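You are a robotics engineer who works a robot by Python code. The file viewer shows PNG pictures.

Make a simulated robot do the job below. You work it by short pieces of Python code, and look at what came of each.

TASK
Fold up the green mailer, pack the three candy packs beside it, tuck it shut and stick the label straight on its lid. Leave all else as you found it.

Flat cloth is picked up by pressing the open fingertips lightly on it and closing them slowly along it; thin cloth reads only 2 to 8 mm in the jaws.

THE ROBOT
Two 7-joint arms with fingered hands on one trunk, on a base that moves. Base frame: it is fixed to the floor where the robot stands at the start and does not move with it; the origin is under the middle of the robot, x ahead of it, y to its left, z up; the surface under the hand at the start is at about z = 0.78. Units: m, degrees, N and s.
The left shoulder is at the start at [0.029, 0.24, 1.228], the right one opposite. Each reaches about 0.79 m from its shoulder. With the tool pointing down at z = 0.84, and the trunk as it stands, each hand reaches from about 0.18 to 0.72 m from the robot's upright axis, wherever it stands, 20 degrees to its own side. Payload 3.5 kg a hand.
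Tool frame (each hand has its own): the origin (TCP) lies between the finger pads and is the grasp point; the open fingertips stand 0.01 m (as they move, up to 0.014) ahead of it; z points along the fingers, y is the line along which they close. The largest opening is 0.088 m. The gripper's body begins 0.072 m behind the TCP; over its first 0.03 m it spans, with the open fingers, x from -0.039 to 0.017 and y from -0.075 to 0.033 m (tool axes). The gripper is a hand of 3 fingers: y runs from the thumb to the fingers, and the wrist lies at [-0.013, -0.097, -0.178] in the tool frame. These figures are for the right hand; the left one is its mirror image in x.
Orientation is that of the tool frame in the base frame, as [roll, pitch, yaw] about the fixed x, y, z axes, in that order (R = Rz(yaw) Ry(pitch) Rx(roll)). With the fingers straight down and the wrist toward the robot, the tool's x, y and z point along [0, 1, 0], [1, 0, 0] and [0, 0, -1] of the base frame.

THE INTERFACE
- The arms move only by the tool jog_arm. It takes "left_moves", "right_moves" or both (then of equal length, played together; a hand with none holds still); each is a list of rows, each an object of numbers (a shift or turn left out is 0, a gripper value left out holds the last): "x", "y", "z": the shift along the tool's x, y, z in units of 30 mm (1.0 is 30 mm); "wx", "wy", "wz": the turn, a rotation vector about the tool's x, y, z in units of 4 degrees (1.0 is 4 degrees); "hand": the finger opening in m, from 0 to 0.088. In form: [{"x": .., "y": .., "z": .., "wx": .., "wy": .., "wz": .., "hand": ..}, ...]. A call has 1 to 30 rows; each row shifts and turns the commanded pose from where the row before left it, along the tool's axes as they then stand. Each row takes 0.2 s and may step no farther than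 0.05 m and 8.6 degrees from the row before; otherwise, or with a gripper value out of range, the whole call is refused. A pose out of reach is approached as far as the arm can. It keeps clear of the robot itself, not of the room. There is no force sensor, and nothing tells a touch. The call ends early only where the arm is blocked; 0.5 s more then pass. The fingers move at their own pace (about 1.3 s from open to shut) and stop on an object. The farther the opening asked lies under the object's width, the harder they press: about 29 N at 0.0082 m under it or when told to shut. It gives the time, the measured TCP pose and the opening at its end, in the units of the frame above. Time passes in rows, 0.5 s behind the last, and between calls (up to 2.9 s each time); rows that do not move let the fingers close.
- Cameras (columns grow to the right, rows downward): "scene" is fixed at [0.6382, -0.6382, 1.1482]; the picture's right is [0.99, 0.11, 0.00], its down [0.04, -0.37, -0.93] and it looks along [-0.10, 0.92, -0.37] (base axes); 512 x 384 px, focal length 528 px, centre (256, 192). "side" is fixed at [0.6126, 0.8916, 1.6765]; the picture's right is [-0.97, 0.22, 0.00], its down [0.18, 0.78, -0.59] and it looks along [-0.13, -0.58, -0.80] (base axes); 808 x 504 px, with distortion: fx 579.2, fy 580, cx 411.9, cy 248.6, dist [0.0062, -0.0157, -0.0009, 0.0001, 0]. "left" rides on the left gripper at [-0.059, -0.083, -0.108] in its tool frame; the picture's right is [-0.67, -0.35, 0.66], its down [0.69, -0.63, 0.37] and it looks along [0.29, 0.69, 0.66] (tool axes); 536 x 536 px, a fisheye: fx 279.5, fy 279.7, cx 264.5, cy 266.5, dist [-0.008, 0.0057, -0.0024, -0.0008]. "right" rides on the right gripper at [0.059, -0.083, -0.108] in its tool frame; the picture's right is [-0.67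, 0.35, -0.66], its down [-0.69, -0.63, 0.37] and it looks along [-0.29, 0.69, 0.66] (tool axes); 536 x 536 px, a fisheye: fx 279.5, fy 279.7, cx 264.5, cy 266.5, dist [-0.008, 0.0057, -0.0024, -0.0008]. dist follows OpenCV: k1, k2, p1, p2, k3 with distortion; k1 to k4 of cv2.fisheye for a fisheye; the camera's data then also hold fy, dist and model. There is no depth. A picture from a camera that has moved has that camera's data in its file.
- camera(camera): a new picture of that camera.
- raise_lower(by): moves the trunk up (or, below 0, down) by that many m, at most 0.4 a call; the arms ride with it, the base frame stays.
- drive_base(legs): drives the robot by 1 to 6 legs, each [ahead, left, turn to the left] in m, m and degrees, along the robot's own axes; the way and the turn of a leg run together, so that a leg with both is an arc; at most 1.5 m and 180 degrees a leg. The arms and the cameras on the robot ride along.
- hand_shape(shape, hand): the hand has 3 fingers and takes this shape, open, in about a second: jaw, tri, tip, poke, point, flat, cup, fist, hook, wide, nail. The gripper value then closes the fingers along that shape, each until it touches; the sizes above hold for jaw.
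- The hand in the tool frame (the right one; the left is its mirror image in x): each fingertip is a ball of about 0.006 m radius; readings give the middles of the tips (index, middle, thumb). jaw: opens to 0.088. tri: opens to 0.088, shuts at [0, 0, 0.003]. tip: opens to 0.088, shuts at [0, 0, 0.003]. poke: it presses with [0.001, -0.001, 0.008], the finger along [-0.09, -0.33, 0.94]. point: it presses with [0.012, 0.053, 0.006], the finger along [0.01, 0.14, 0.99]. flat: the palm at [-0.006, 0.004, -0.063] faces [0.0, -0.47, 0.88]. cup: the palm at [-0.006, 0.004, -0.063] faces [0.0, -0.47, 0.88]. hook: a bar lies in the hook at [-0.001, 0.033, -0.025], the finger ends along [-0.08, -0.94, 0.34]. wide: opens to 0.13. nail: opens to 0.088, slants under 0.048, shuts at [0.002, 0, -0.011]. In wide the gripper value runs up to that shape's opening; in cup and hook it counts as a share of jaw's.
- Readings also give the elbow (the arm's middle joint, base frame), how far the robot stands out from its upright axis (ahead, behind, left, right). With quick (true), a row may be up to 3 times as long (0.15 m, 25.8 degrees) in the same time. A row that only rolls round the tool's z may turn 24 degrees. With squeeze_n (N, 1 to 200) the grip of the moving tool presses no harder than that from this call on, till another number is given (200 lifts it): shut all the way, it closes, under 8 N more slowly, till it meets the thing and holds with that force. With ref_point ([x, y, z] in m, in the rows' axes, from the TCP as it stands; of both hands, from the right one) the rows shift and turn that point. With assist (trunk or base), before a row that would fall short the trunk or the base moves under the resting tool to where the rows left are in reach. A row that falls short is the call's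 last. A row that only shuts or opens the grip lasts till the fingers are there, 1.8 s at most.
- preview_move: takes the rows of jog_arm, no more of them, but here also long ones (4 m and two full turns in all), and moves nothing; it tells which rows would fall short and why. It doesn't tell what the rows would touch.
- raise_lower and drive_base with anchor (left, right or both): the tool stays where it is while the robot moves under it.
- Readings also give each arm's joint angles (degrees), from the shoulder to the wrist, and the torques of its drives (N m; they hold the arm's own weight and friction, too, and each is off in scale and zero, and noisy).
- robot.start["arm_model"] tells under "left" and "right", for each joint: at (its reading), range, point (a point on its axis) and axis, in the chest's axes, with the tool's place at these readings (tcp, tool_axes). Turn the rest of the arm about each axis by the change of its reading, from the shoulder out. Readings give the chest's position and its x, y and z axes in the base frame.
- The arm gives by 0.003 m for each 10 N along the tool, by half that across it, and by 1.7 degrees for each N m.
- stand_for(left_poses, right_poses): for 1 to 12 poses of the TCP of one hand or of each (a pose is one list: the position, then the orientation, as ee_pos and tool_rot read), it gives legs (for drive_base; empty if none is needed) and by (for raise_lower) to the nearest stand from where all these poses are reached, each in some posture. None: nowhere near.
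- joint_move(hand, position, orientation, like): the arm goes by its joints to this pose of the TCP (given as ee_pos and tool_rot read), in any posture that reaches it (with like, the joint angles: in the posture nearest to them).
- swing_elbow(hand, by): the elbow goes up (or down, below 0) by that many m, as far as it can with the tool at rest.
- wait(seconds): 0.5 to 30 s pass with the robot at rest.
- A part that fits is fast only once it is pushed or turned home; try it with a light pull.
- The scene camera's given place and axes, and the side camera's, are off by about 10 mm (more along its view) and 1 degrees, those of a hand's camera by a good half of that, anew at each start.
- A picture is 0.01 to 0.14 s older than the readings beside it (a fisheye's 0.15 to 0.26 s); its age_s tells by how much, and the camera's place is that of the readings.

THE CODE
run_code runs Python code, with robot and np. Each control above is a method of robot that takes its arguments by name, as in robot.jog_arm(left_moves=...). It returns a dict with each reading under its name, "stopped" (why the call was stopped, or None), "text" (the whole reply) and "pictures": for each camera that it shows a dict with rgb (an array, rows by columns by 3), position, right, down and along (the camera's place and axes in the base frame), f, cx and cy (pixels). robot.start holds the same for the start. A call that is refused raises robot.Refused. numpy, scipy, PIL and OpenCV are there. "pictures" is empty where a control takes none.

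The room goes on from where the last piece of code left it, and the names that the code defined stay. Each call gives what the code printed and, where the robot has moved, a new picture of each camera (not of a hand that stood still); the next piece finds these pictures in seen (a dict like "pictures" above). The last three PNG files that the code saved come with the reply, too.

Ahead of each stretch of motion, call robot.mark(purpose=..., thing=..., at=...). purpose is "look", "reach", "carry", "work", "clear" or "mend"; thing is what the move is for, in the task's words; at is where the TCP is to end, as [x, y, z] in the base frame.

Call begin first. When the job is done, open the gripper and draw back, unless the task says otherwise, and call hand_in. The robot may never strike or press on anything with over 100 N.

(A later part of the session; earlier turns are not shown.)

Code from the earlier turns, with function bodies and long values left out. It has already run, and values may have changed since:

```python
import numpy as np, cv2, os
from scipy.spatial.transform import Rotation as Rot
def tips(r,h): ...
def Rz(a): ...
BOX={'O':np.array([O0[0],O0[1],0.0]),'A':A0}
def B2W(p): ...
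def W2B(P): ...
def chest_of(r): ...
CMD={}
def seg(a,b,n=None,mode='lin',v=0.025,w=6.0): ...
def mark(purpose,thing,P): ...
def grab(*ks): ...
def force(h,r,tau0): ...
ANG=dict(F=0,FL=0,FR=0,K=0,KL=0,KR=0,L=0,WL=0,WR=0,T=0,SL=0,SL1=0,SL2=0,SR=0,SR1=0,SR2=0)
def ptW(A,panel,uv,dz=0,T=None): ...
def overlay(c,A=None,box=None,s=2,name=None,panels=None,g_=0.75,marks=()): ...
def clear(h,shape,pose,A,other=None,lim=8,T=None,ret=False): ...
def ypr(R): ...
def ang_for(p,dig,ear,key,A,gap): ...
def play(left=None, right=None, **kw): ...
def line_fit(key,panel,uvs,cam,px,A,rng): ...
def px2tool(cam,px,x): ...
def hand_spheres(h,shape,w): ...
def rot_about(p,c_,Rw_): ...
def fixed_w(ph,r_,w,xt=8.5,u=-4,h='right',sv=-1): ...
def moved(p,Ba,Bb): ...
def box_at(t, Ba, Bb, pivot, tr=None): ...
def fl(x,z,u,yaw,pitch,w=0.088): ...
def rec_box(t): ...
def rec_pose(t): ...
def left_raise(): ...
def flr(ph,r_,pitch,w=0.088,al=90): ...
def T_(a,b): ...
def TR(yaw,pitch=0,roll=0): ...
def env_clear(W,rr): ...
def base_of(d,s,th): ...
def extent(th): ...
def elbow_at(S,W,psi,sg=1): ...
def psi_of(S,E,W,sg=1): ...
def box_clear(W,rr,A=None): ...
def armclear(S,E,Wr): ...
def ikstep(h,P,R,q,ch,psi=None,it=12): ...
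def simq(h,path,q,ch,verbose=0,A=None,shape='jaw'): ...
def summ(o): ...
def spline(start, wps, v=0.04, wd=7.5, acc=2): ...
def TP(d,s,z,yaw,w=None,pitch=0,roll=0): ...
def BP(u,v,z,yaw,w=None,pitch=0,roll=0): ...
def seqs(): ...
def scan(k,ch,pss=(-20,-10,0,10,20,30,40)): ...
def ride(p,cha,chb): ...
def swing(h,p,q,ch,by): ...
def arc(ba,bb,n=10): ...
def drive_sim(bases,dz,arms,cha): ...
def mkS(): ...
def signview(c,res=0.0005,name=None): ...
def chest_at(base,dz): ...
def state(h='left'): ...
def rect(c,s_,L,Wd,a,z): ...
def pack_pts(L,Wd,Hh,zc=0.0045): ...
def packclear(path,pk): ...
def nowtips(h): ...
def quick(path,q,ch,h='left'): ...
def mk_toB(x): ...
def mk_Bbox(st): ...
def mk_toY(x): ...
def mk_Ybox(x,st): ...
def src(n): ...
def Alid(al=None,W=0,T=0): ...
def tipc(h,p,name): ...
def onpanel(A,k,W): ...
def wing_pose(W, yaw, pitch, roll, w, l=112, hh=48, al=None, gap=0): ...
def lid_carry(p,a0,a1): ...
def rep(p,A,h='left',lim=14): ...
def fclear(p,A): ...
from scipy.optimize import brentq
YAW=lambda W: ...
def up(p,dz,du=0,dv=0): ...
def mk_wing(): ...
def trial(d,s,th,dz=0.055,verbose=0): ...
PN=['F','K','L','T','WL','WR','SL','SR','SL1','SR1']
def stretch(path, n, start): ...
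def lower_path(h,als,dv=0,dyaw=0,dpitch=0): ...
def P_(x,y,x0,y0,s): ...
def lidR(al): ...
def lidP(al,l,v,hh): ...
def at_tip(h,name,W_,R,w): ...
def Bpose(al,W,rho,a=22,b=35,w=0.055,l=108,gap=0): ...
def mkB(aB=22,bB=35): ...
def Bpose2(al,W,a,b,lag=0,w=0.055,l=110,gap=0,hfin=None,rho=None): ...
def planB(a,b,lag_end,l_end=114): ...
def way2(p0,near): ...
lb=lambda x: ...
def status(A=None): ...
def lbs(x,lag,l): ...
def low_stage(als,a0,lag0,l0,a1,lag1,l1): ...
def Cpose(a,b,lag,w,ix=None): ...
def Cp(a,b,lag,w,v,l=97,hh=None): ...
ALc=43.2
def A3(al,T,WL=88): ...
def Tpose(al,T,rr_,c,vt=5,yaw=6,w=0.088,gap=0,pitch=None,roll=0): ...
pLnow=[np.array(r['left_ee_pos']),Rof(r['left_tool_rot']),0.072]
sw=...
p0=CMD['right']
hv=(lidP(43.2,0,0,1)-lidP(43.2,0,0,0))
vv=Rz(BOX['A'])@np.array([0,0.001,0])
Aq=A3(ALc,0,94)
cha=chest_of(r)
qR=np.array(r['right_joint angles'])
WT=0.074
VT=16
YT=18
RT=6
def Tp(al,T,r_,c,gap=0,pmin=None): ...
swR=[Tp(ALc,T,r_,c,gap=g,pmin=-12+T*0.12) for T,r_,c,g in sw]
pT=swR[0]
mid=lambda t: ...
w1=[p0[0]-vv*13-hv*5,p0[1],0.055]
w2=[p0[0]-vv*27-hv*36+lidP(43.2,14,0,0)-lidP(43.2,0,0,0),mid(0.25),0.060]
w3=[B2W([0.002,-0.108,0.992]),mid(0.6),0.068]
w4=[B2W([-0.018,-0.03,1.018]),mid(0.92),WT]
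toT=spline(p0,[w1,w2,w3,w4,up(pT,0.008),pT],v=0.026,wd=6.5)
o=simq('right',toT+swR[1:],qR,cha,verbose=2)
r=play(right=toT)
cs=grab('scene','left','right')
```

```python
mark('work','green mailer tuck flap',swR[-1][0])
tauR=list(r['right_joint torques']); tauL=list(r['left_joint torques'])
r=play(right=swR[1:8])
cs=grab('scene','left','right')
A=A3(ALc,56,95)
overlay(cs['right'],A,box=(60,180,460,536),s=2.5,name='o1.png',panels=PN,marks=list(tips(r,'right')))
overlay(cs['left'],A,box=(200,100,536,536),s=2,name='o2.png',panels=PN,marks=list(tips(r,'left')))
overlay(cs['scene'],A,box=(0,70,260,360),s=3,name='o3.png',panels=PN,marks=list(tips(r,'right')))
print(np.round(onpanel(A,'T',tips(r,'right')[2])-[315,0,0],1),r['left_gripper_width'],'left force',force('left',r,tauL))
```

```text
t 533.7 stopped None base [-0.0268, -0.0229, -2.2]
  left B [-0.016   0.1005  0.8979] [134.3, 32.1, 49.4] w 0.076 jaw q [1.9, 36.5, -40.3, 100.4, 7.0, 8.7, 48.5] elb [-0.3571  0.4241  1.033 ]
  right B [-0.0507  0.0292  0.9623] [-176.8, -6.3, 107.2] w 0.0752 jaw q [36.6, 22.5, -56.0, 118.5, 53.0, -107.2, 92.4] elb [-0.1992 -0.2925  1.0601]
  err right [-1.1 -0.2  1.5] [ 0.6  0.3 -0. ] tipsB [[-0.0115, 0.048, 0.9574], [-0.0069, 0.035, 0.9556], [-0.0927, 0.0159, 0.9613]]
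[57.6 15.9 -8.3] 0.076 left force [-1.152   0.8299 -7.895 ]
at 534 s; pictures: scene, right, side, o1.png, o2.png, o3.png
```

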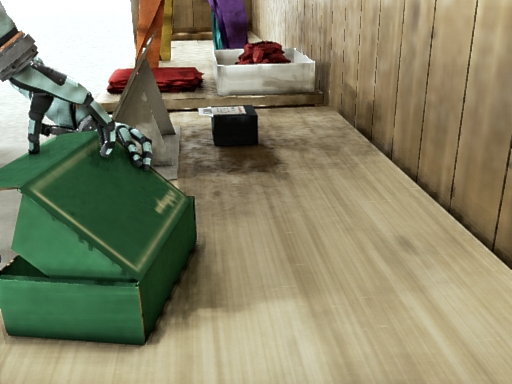

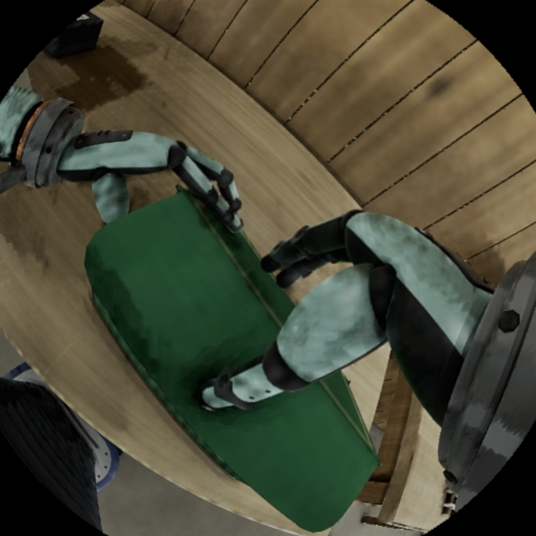

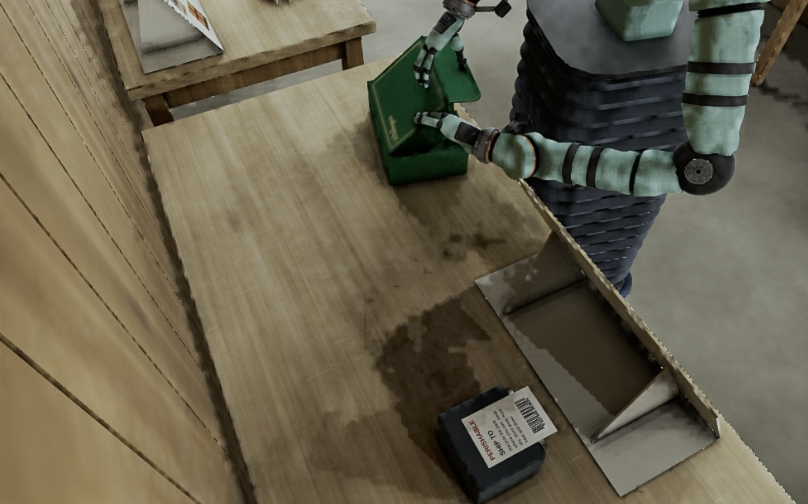

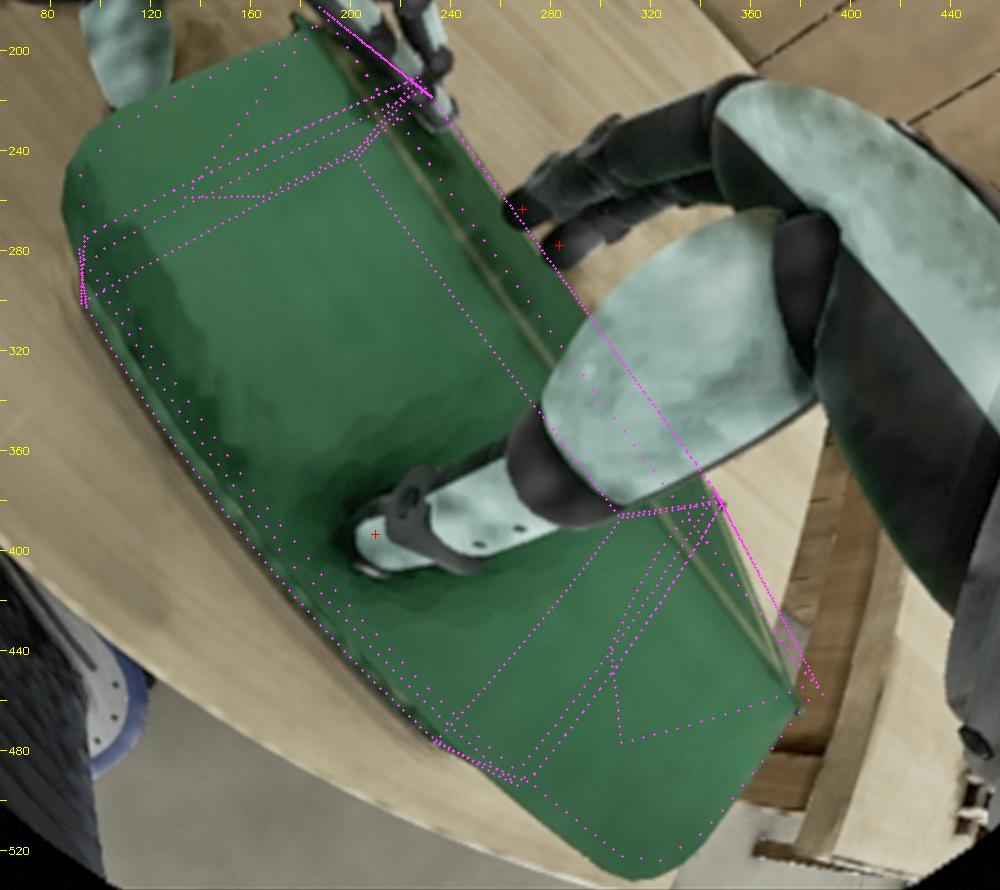

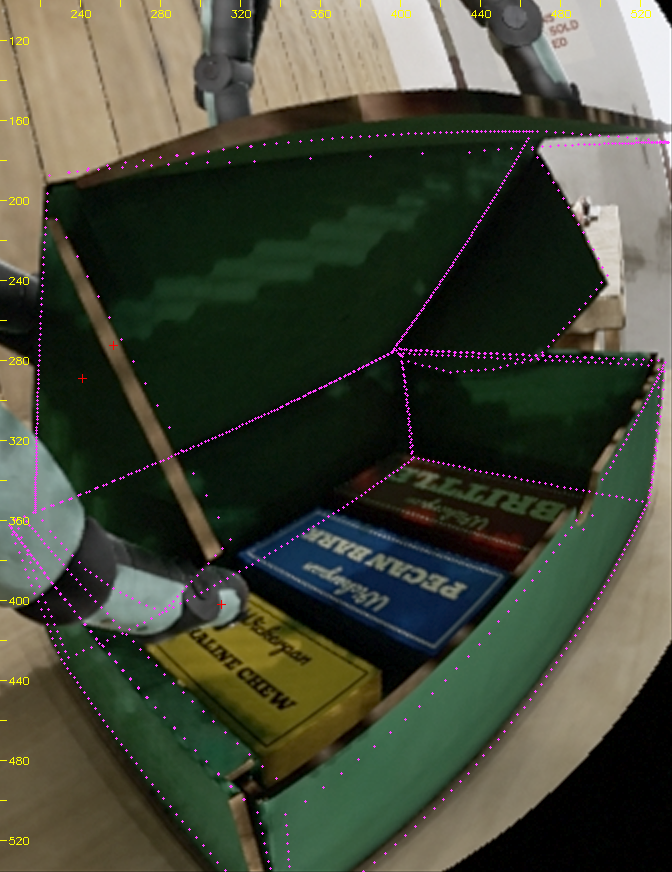

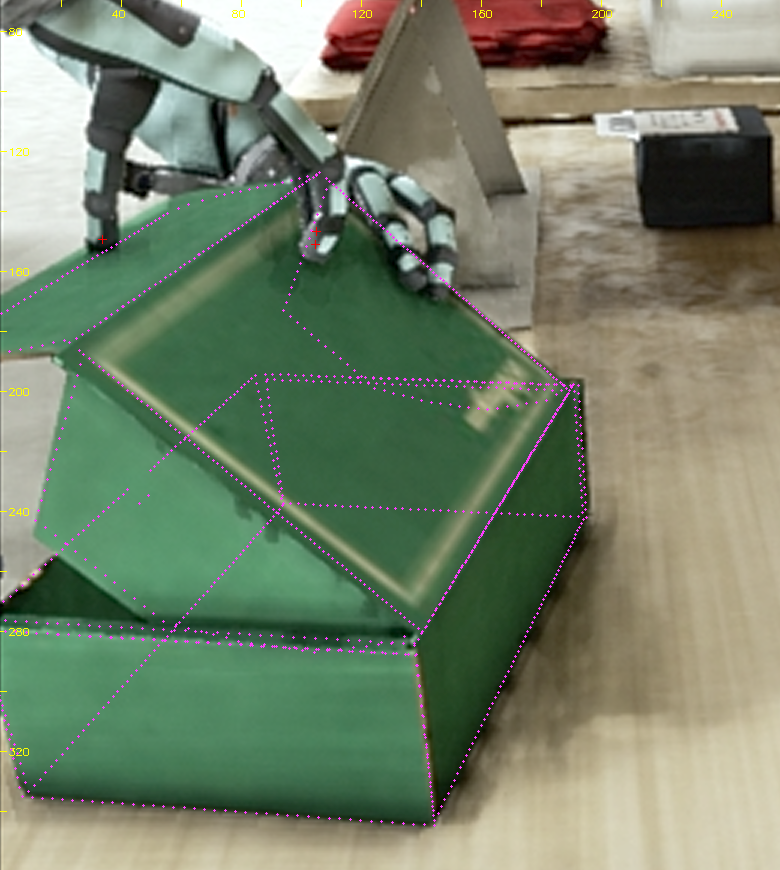

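```python
AL2=42.4
swR2=[Tp(AL2,T,r_,c) for T,r_,c in ((63,55.5,2.5),(72,54.5,1.5),(81,54,0.5),(89,53.5,0),(96,53,0),(101,53,0),(103,53,0))]
r=play(right=swR2)
cs=grab('scene','left','right')
A=A3(AL2,100,93)
overlay(cs['right'],A,box=(60,120,460,536),s=2.5,name='o1.png',panels=PN,marks=list(tips(r,'right')))
overlay(cs['left'],A,box=(200,100,536,536),s=2,name='o2.png',panels=PN,marks=list(tips(r,'left')))
overlay(cs['scene'],A,box=(0,70,260,360),s=3,name='o3.png',panels=PN,marks=list(tips(r,'right')))
print(np.round(onpanel(A,'T',tips(r,'right')[2])-[315,0,0],1),r['left_gripper_width'],'left force',force('left',r,tauL))
```

```text
t 535.6 stopped None base [-0.0268, -0.0229, -2.2]
  left B [-0.0164  0.1023  0.8987] [134.6, 32.3, 49.6] w 0.0744 jaw q [2.0, 36.7, -40.4, 100.5, 7.2, 8.4, 48.8] elb [-0.3531  0.4284  1.0325]
  right B [-0.0303  0.0281  0.9293] [173.7, -6.3, 107.2] w 0.0756 jaw q [33.6, 25.2, -61.5, 115.2, 32.9, -90.0, 89.0] elb [-0.2124 -0.3087  1.0547]
  err right [-1.9 -0.4  0.9] [0.4 0.3 0. ] tipsB [[0.0095, 0.0462, 0.9315], [0.0141, 0.0333, 0.9299], [-0.0736, 0.016, 0.9226]]
[55.3 16.  -9.2] 0.0744 left force [ 1.4822  0.8418 -6.1252]
at 536 s; pictures: scene, right, side, o1.png, o2.png, o3.png
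```

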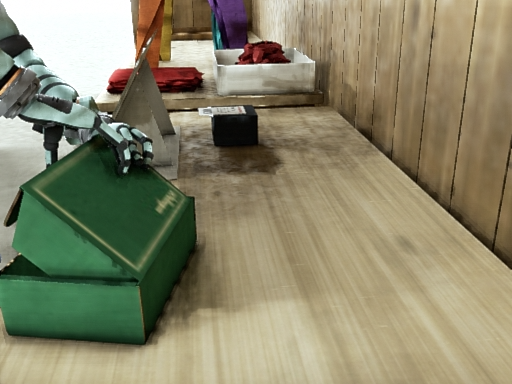

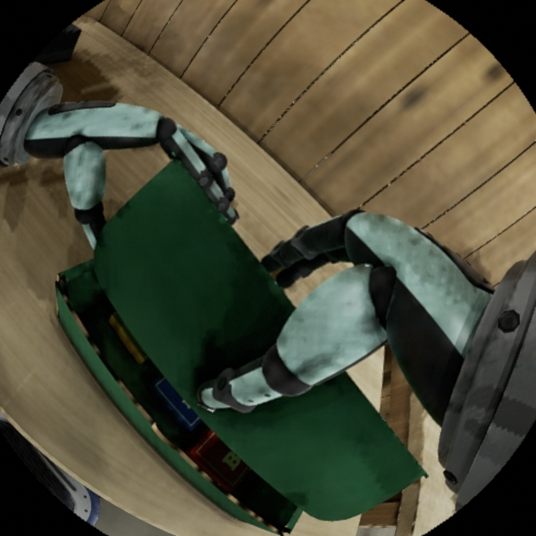

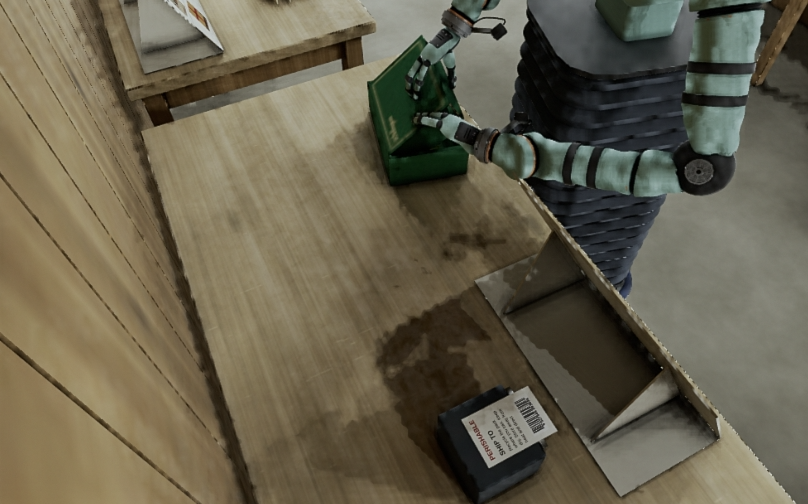

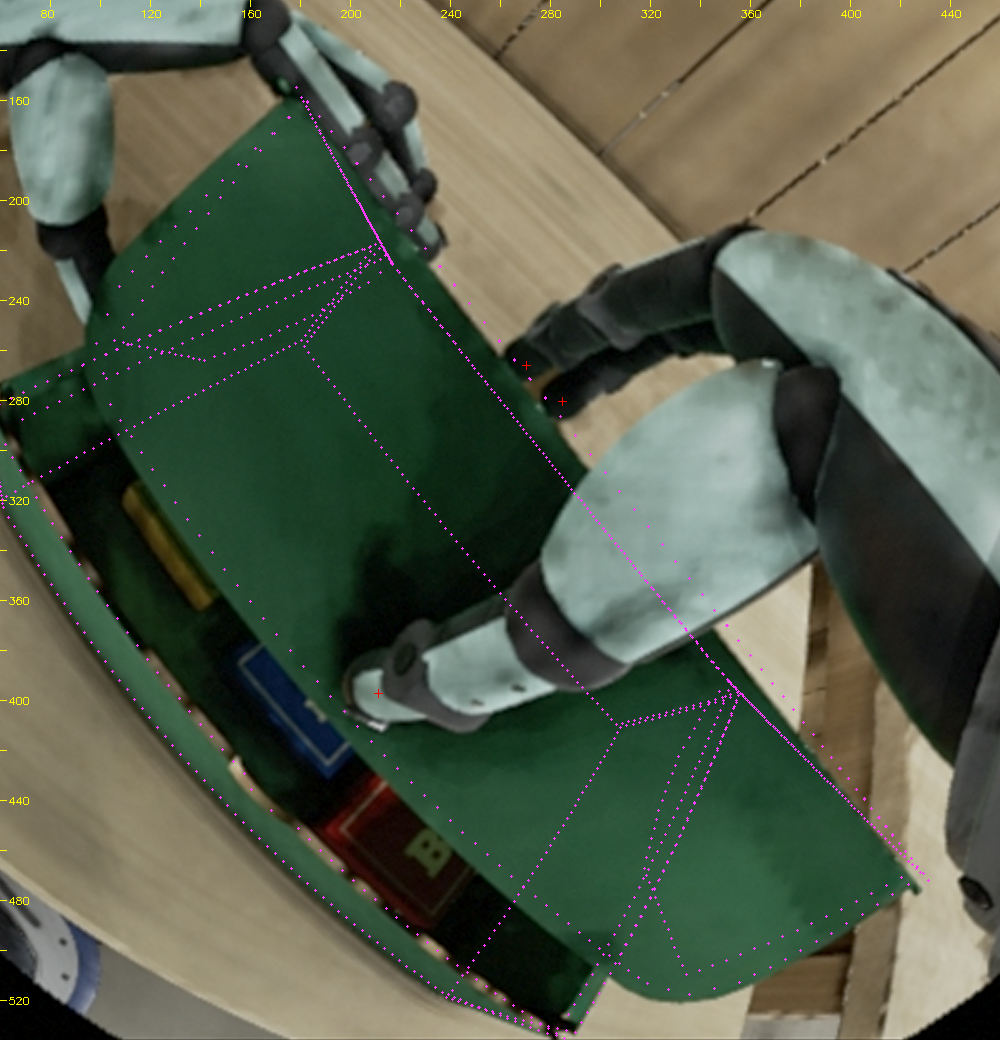

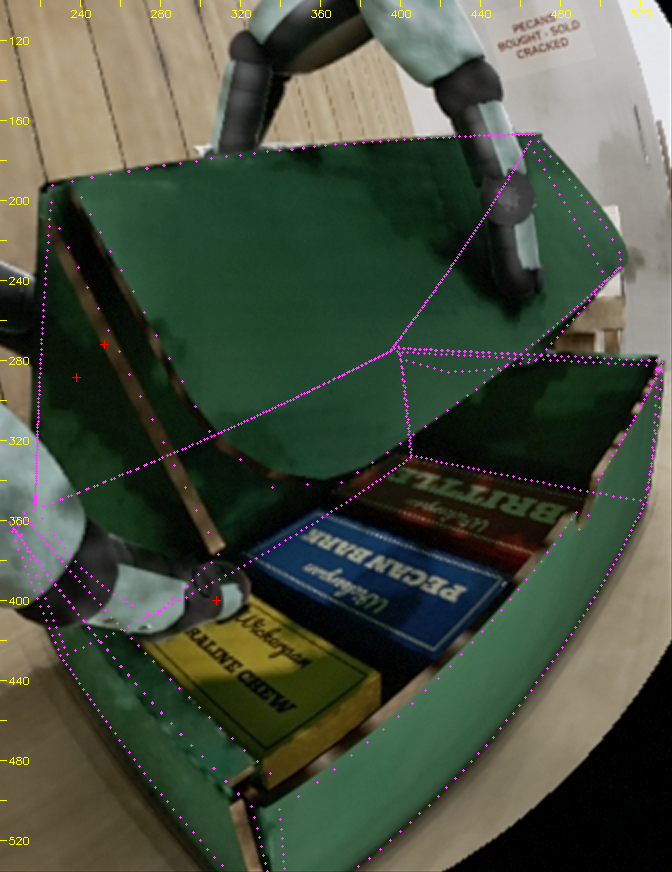

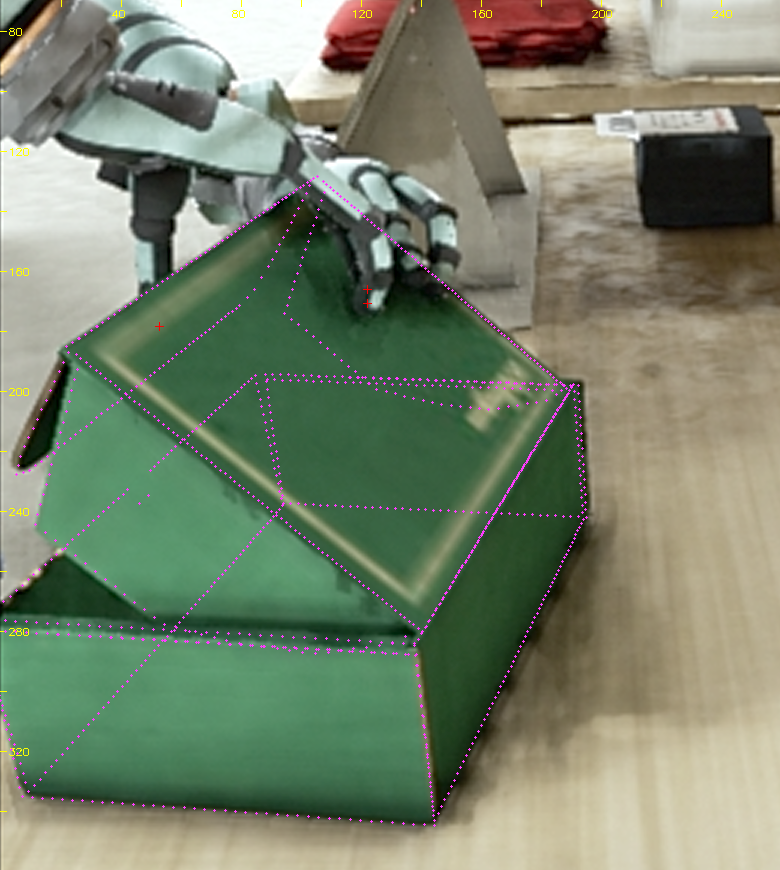

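```python
pl=CMD['left']; zt=pl[1][:,2]; hv=(lidP(42.4,0,0,1)-lidP(42.4,0,0,0))
outL=[[pl[0],pl[1],0.060],[pl[0],pl[1],0.060],[pl[0]-hv*1,pl[1],0.088],[pl[0]-zt*0.006-hv*3,pl[1],0.088],[pl[0]-zt*0.020-hv*6,pl[1],0.088],[pl[0]-zt*0.036-hv*10,pl[1],0.088],[pl[0]-zt*0.048-hv*16+[0,0,0.004],pl[1],0.088],[pl[0]-zt*0.054-hv*20+[0,0,0.008],pl[1],0.088]]
dR=[Tp(42.3,105.5,52.5,0),Tp(42.2,107.5,52,0)]
for p in outL: print(np.round(W2B(p[0]),3),rep(p,A3(42.4,104),'left',lim=12))
o=simq('left',outL,np.array(r['left_joint angles']),chest_of(r)); print(summ(o))
assert min(x['asign'] for x in o)>20 and min(x['hsign'] for x in o)>20
mark('clear','green mailer lid',outL[-1][0])
r=play(left=outL,right=dR)
cs=grab('scene','left','right')
A=A3(42.2,104,88)
overlay(cs['left'],A,box=(200,100,536,536),s=2,name='o2.png',panels=PN,marks=list(tips(r,'left')))
overlay(cs['scene'],A,box=(0,70,260,360),s=3,name='o3.png',panels=PN,marks=list(tips(r,'right')))
print(np.round(onpanel(A,'T',tips(r,'right')[2])-[315,0,0],1),[np.round(onpanel(A,'L',t)-[157,0,0],1) for t in tips(r,'right')[:2]])
```

```text
[-0.015  0.1    0.899]  thumb0-WL:-8 index0-L:-7 index1-WL:2 middle0-L:-7 middle1-WL:1
[-0.015  0.1    0.899]  thumb0-WL:-8 index0-L:-7 index1-WL:2 middle0-L:-7 middle1-WL:1
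[-0.014  0.1    0.9  ]  thumb0-WL:-2 thumb0-SL1:9 thumb0-SL2:9 index0-L:7 index2-WL:9 middle0-L:7 middle1-WL:11
[-0.015  0.104  0.905]  thumb0-WL:-2 thumb0-SL1:11 thumb0-SL2:11 index0-L:10 middle0-L:11
[-0.017  0.115  0.915]  thumb0-WL:0
[-0.019  0.127  0.928]  thumb0-WL:11
[-0.019  0.136  0.943] 
[-0.018  0.14   0.954] 
e=0 asign=47 abox=122 hsign=44 hdisp=341 hbox=-6 dq=3 lim=33 psi[-37,-26] |q6|>=4
t 538.4 stopped None base [-0.0268, -0.0229, -2.2]
  left B [-0.0185  0.1402  0.9536] [134.7, 32.3, 49.5] w 0.0819 jaw q [0.4, 47.1, -36.5, 112.0, 12.4, 3.6, 53.9] elb [-0.3602  0.4681  1.0663]
  right B [-0.0253  0.0288  0.926 ] [174.4, -6.0, 107.1] w 0.0743 jaw q [34.2, 24.9, -61.4, 113.6, 33.7, -89.5, 88.4] elb [-0.2109 -0.3072  1.0541]
  err left [-0.3  0.2 -0.1] [ 0.1 -0.  -0.1] tipsB [[0.0183, 0.1274, 0.9844], [0.0258, 0.1366, 0.9768], [-0.0587, 0.1476, 0.9215]]
  err right [-0.6  0.1  0.6] [-0.1 -0.   0.1] tipsB [[0.0151, 0.0471, 0.9269], [0.0191, 0.0339, 0.9261], [-0.0664, 0.0161, 0.9194]]
[53.4 16.1 -5.3] [array([94.9, 47.1, -7.3]), array([91.3, 33.9, -9.4])]
at 540 s; pictures: scene, right, left, side, o2.png, o3.png
```

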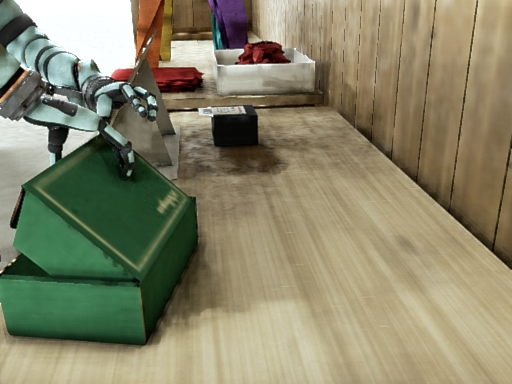

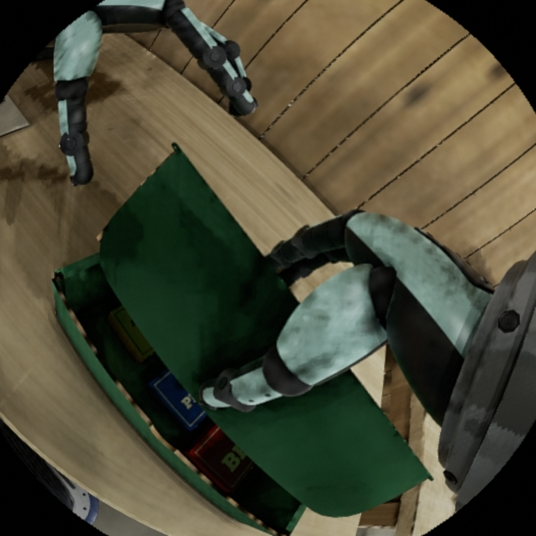

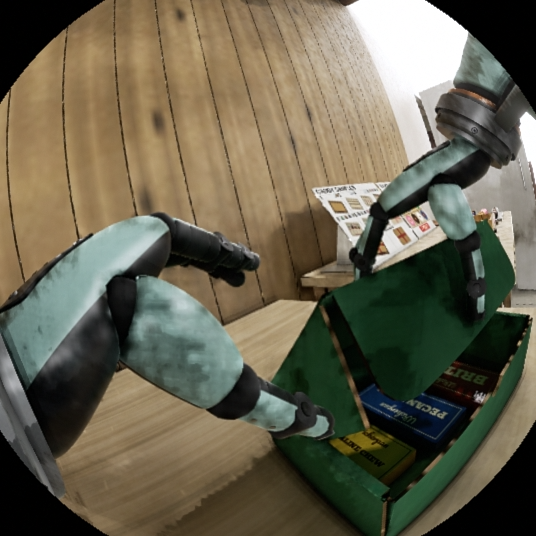

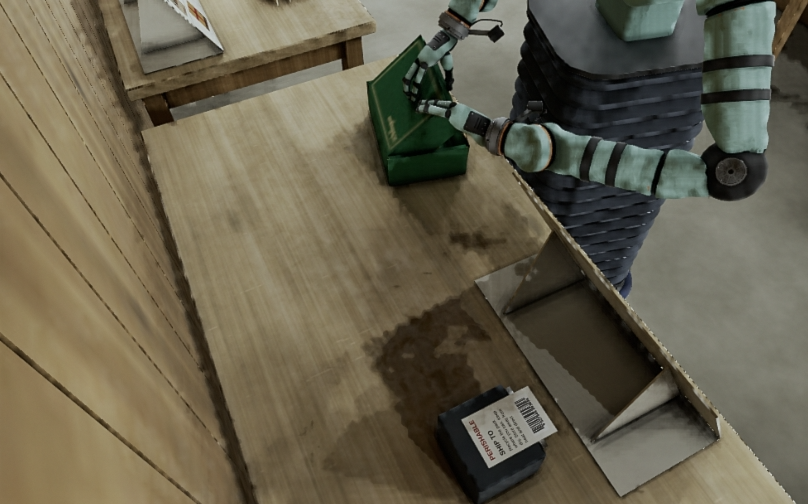

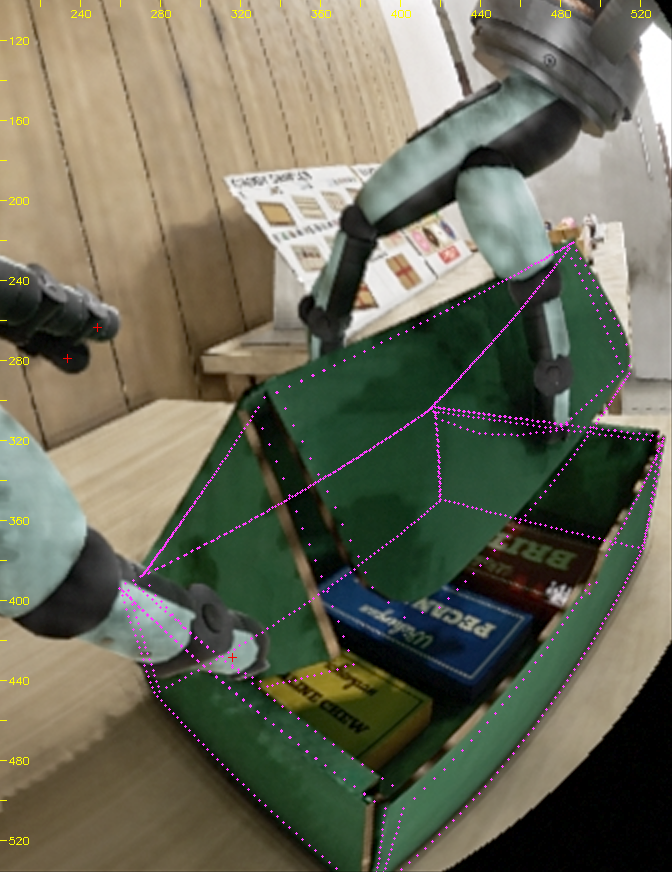

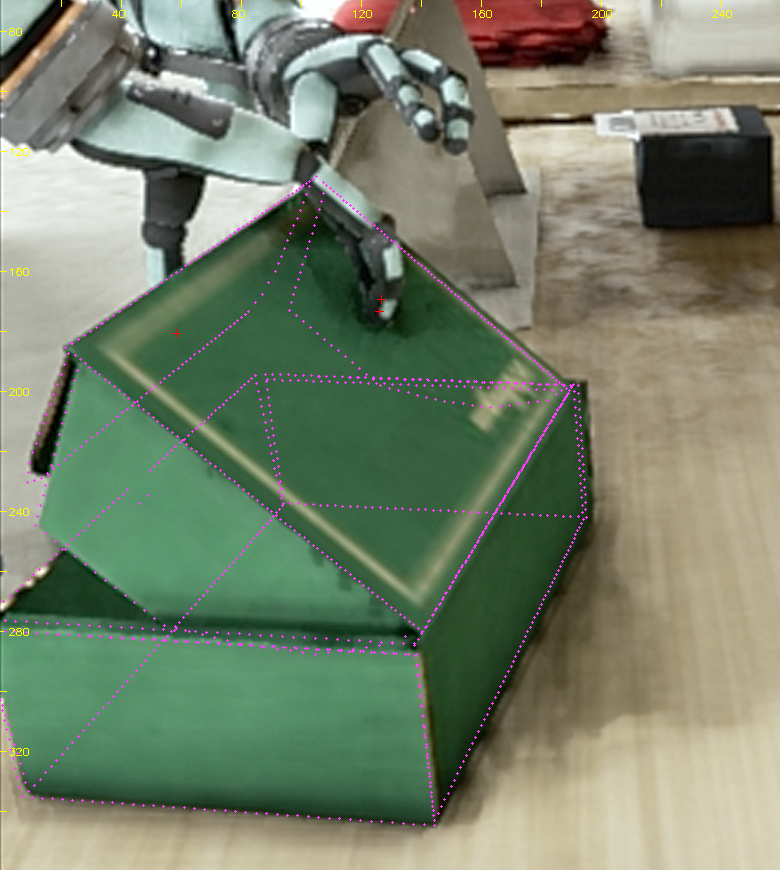

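```python
BOX['O']=B2W([0.002,0,0])*[1,1,0]; BOX['A']-=0.55
A=A3(42.2,105); p0=CMD['right']; print(np.round(onpanel(A,'T',tipc('right',p0,'thumb'))-[315,0,0],1),np.round(onpanel(A,'L',tipc('right',p0,'index'))-[157,0,0],1))
dR=[lid_carry(p0,42.2,a) for a in (41,38.5,35.5,32.5,30,28.5,28)]
mark('work','green mailer lid and tuck flap',dR[-1][0])
r=play(right=dR)
cs=grab('scene','left','right')
A=A3(28.5,105,88)
overlay(cs['right'],A,box=(40,120,460,536),s=2.5,name='o1.png',panels=['F','T','L','SL','SR'],marks=list(tips(r,'right')))
overlay(cs['left'],A,box=(280,260,536,536),s=4,name='o2.png',panels=['F','T','L','SL','SR','WL'],marks=list(tips(r,'right')))
overlay(cs['scene'],A,box=(0,120,260,360),s=3,name='o3.png',panels=PN,marks=list(tips(r,'right')))
print(np.round(onpanel(A,'T',tips(r,'right')[2])-[315,0,0],1),[np.round(onpanel(A,'L',t)-[157,0,0],1) for t in tips(r,'right')[:2]])
```

```text
[53.3 15.4 -7.6] [98.1 46.4 -5.6]
t 542.8 stopped None base [-0.0268, -0.0229, -2.2]
  left B [-0.0222  0.1402  0.9539] [134.7, 32.3, 49.5] w 0.0819 jaw q [0.4, 47.1, -36.5, 112.0, 12.4, 3.6, 53.9] elb [-0.3669  0.4667  1.0646]
  right B [-0.0425  0.0294  0.8969] [161.3, -1.5, 108.3] w 0.073 jaw q [27.9, 25.5, -69.9, 112.8, 5.8, -80.7, 92.3] elb [-0.2423 -0.3156  1.0349]
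  err right [-2.2  0.9 -0.1] [ 0.2  0.2 -0.2] tipsB [[-0.0048, 0.047, 0.9082], [0.0005, 0.0352, 0.9076], [-0.0807, 0.0161, 0.8807]]
[56.3 16.1 -9.4] [array([99. , 47. , -3.6]), array([94. , 35.2, -5.6])]
at 544 s; pictures: scene, right, side, o1.png, o2.png, o3.png
```

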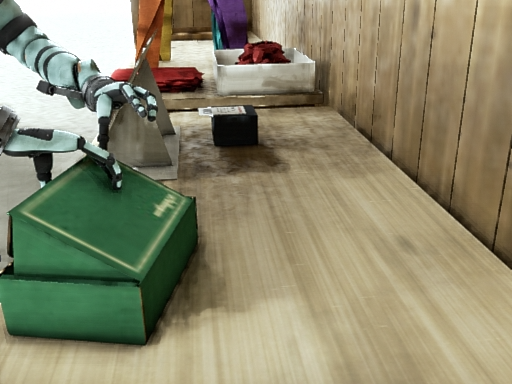

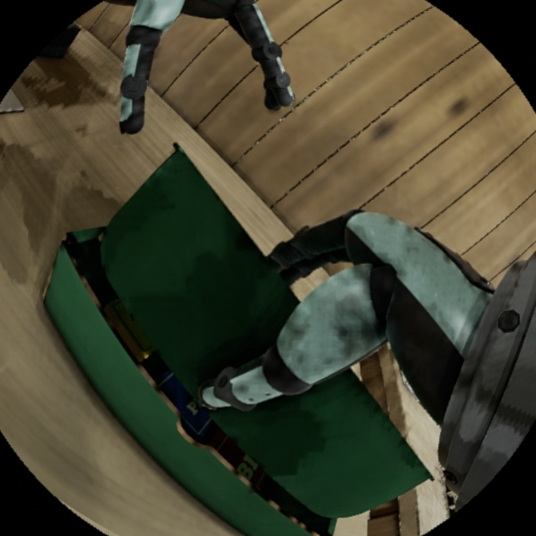

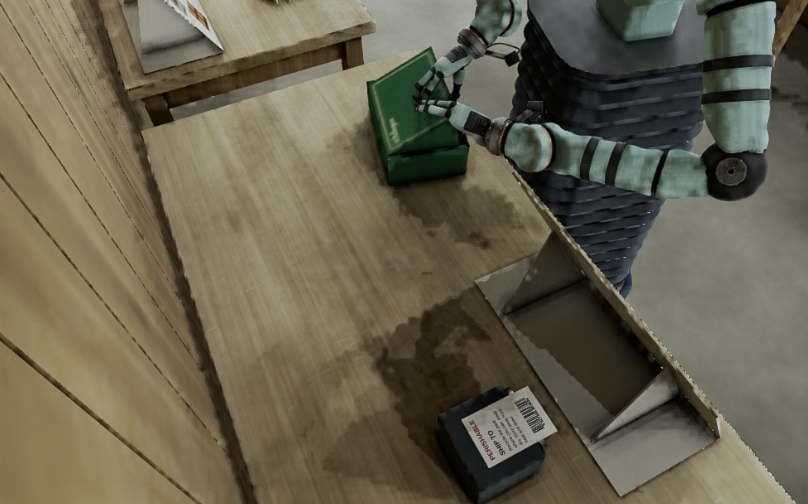

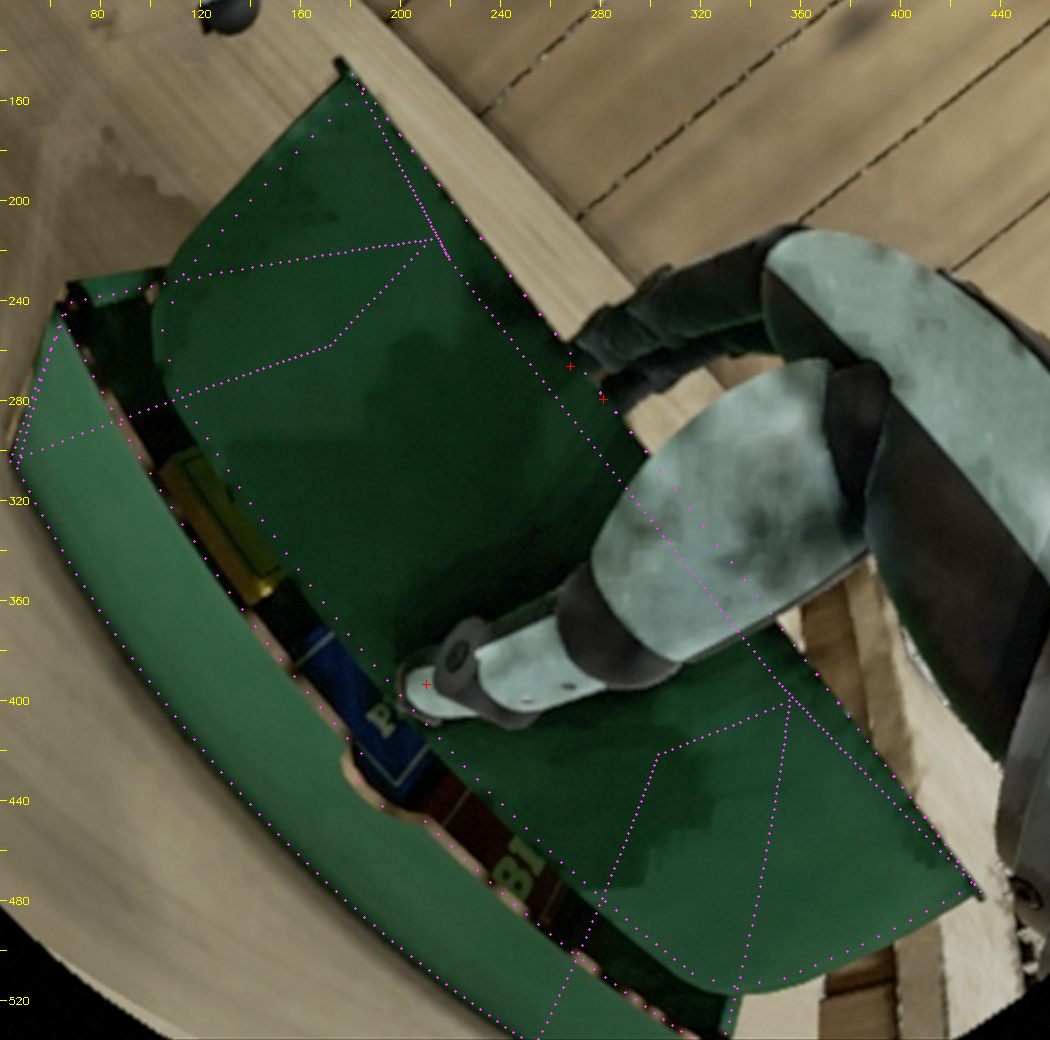

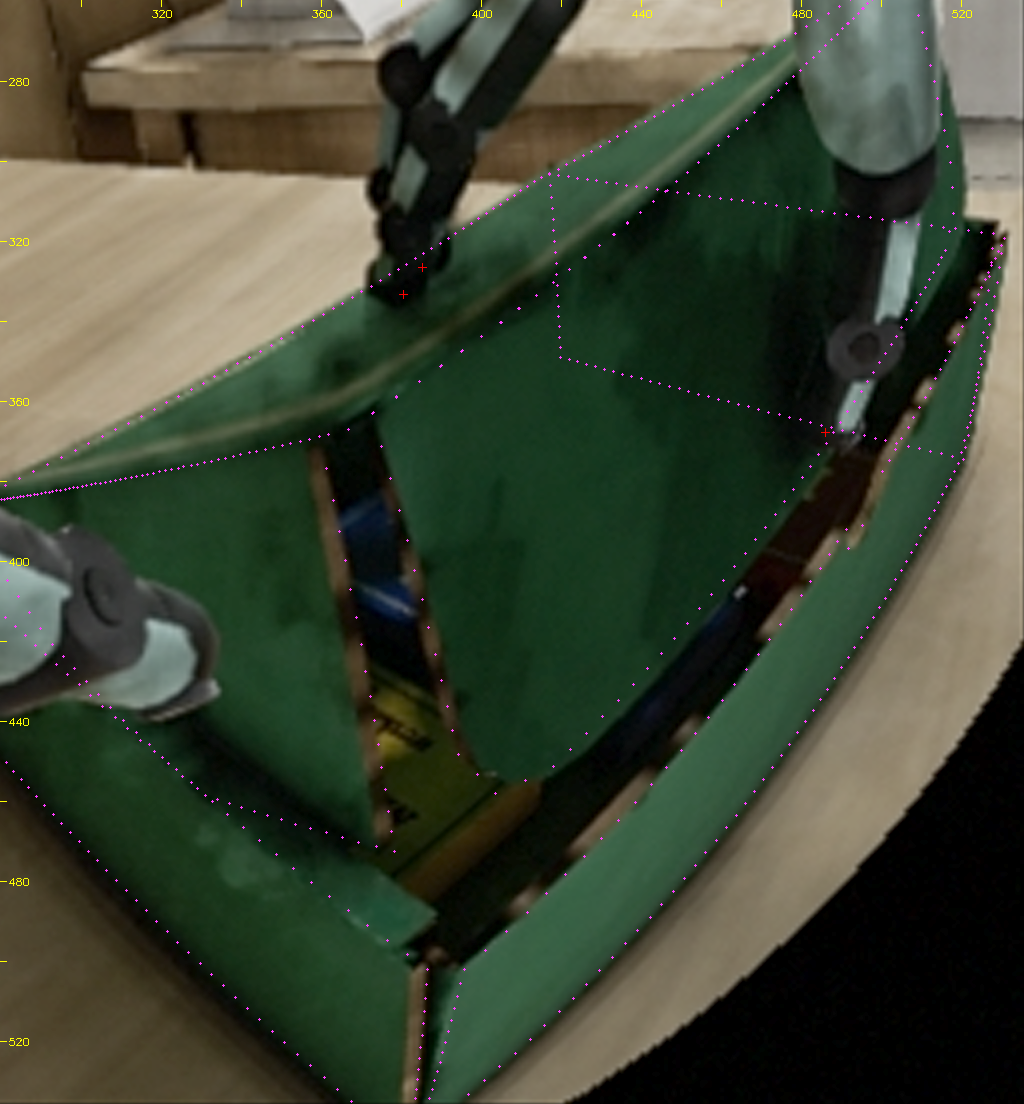

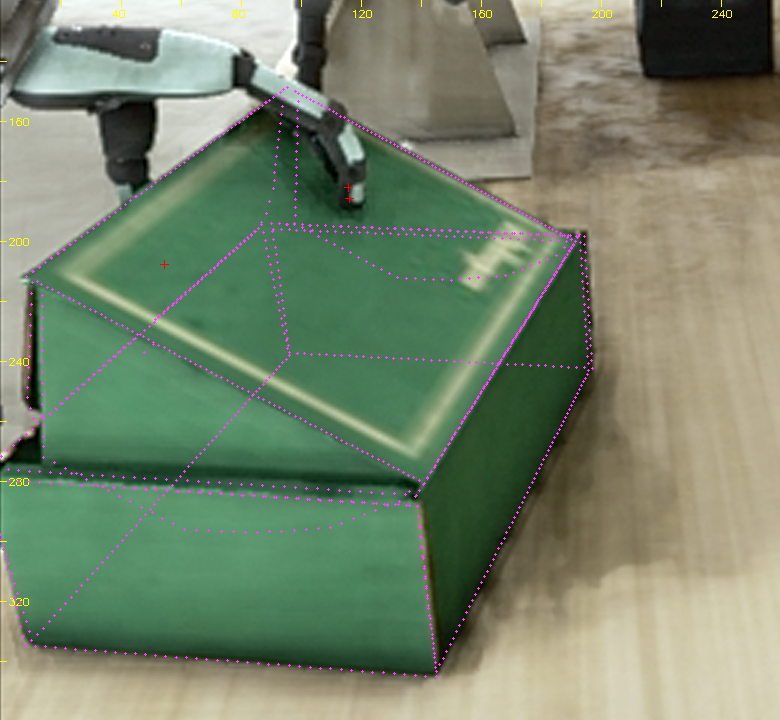

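```python
p0=CMD['right']; A=A3(28,105)
th0=onpanel(A,'T',tipc('right',p0,'thumb'))-[315,0,0]; ix0=onpanel(A,'L',tipc('right',p0,'index'))-[157,0,0]; print(th0,ix0,ypr(p0[1]))
axv=Rz(BOX['A'])@np.array([0,-1.,0])
def ent(al,r_):
    # thumb on the flap at r_, index on the lid, turning about the crease's direction only
    A=A3(al,105); pc=lid_carry(p0,28,al); W_=ptW(A,'T',(315+r_,th0[1]),dz=th0[2])
    mk=lambda d: at_tip('right','thumb',W_,Rot.from_rotvec(axv*np.radians(d)).as_matrix()@pc[1],WT)
    return mk(brentq(lambda d: onpanel(A,'L',tipc('right',mk(d),'index'))[2]-ix0[2],-30,30))
e1=[ent(a,r_) for a,r_ in ((27,52.5),(25,50.5),(23,47.5),(21,44))]
ixe=onpanel(A3(21,105),'L',tipc('right',e1[-1],'index'))-[157,0,0]; print(ixe)
def push(al,zt,dh=0):
    W_=lidP(al,ixe[0],ixe[1],ixe[2]+dh); mk=lambda d: at_tip('right','index',W_,Rot.from_rotvec(axv*np.radians(d)).as_matrix()@e1[-1][1],WT)
    return mk(brentq(lambda d: tipc('right',mk(d),'thumb')[2]-0.8578-zt/1000,-60,20))
als2=[(18.5,13.5),(15.5,14.5),(12,15),(8.5,15.5),(5,15.5),(2,15),(0,14.5)]
e2=[push(a,z) for a,z in als2]
for a,p in zip([27,25,23,21]+[x[0] for x in als2],e1+e2):
    Tn=105 if a>=21 else float(np.interp(a,[0,10,19],[84,88,96])); print(a,ypr(p[1]),np.round((W2B(tipc('right',p,'thumb'))-[0,0,0.8578])*1000,1),rep(p,A3(a,Tn),'right',lim=10))
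o=simq('right',e1+e2,np.array(r['right_joint angles']),chest_of(r),A=A3(10,88)); print(summ(o),min(x['hbody'] for x in o))
r=play(right=e1+e2[:2])
cs=grab('scene','left','right')
A=A3(16,93,88)
overlay(cs['right'],A,box=(40,120,460,536),s=2.5,name='o1.png',panels=['F','T','L','SL','SR'],marks=list(tips(r,'right')))
overlay(cs['left'],A,box=(280,260,536,536),s=4,name='o2.png',panels=['F','T','L','SL','SR','WL'],marks=list(tips(r,'right')))
overlay(cs['scene'],A,box=(0,120,260,360),s=3,name='o3.png',panels=PN,marks=list(tips(r,'right')))
```

```text
[53.2824 15.3506 -7.6368] [98.1018 46.3858 -5.5578] [19, 19, 1]
[92.0353 46.3858 -5.5578]
27 [19, 19, 1] [-78.7  15.4  22. ]  thumb0-T:-0 index0-L:-2 middle0-L:0
25 [19, 19, 1] [-79.   15.4  18.4]  thumb0-T:-0 index0-L:-2 middle0-L:-0
23 [19, 18, 2] [-79.1  15.4  15.8]  thumb2-L:8 thumb0-T:-0 index0-L:-2 middle0-L:-0
21 [19, 17, 2] [-79.2  15.4  13.7]  thumb0-F:9 thumb1-L:6 thumb0-T:-0 index0-L:-2 middle0-L:-1
18.5 [19, 15, 3] [-81.9  15.4  13.5]  thumb0-F:8 thumb1-L:5 thumb0-T:-4 index0-L:-2 middle0-L:-1
15.5 [19, 11, 4] [-84.9  15.4  14.5]  thumb0-F:8 thumb1-L:4 thumb0-T:-1 index0-L:-2 middle0-L:-2
12 [19, 7, 6] [-87.5  15.4  15. ]  thumb0-F:9 thumb1-L:4 thumb0-T:1 index0-L:-2 middle0-L:-3
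8.5 [18, 3, 7] [-89.3  15.4  15.5]  thumb0-F:9 thumb0-L:4 thumb0-T:4 index0-L:-2 middle0-L:-3
5 [18, -1, 8] [-90.3  15.4  15.5]  thumb0-F:10 thumb0-L:6 thumb0-T:6 index0-L:-2 middle0-L:-4
2 [17, -4, 9] [-90.7  15.4  15. ]  thumb0-F:9 thumb0-L:8 thumb0-T:8 index0-L:-2 middle0-L:-5
0 [17, -6, 10] [-90.7  15.4  14.5]  thumb0-F:9 index0-L:-2 middle0-L:-5
e=0 asign=374 abox=127 hsign=306 hdisp=577 hbox=-6 dq=6 lim=32 psi[-43,-39] |q6|>=79 4.351885652013832
t 548.1 stopped None base [-0.0268, -0.0229, -2.2]
  left B [-0.022   0.14    0.9538] [134.7, 32.3, 49.5] w 0.0819 jaw q [0.4, 47.0, -36.5, 111.9, 12.4, 3.7, 53.8] elb [-0.3689  0.4659  1.0636]
  right B [-0.0463  0.0294  0.8848] [168.6, -4.2, 107.7] w 0.0747 jaw q [29.1, 25.2, -68.2, 111.1, 15.9, -81.1, 90.9] elb [-0.237  -0.3159  1.0383]
  err right [-1.5  1.   3.2] [-0.6  0.  -0. ] tipsB [[-0.0084, 0.0465, 0.8898], [-0.0022, 0.035, 0.8896], [-0.0839, 0.0166, 0.8733]]
at 550 s; pictures: scene, right, side, o1.png, o2.png, o3.png
```

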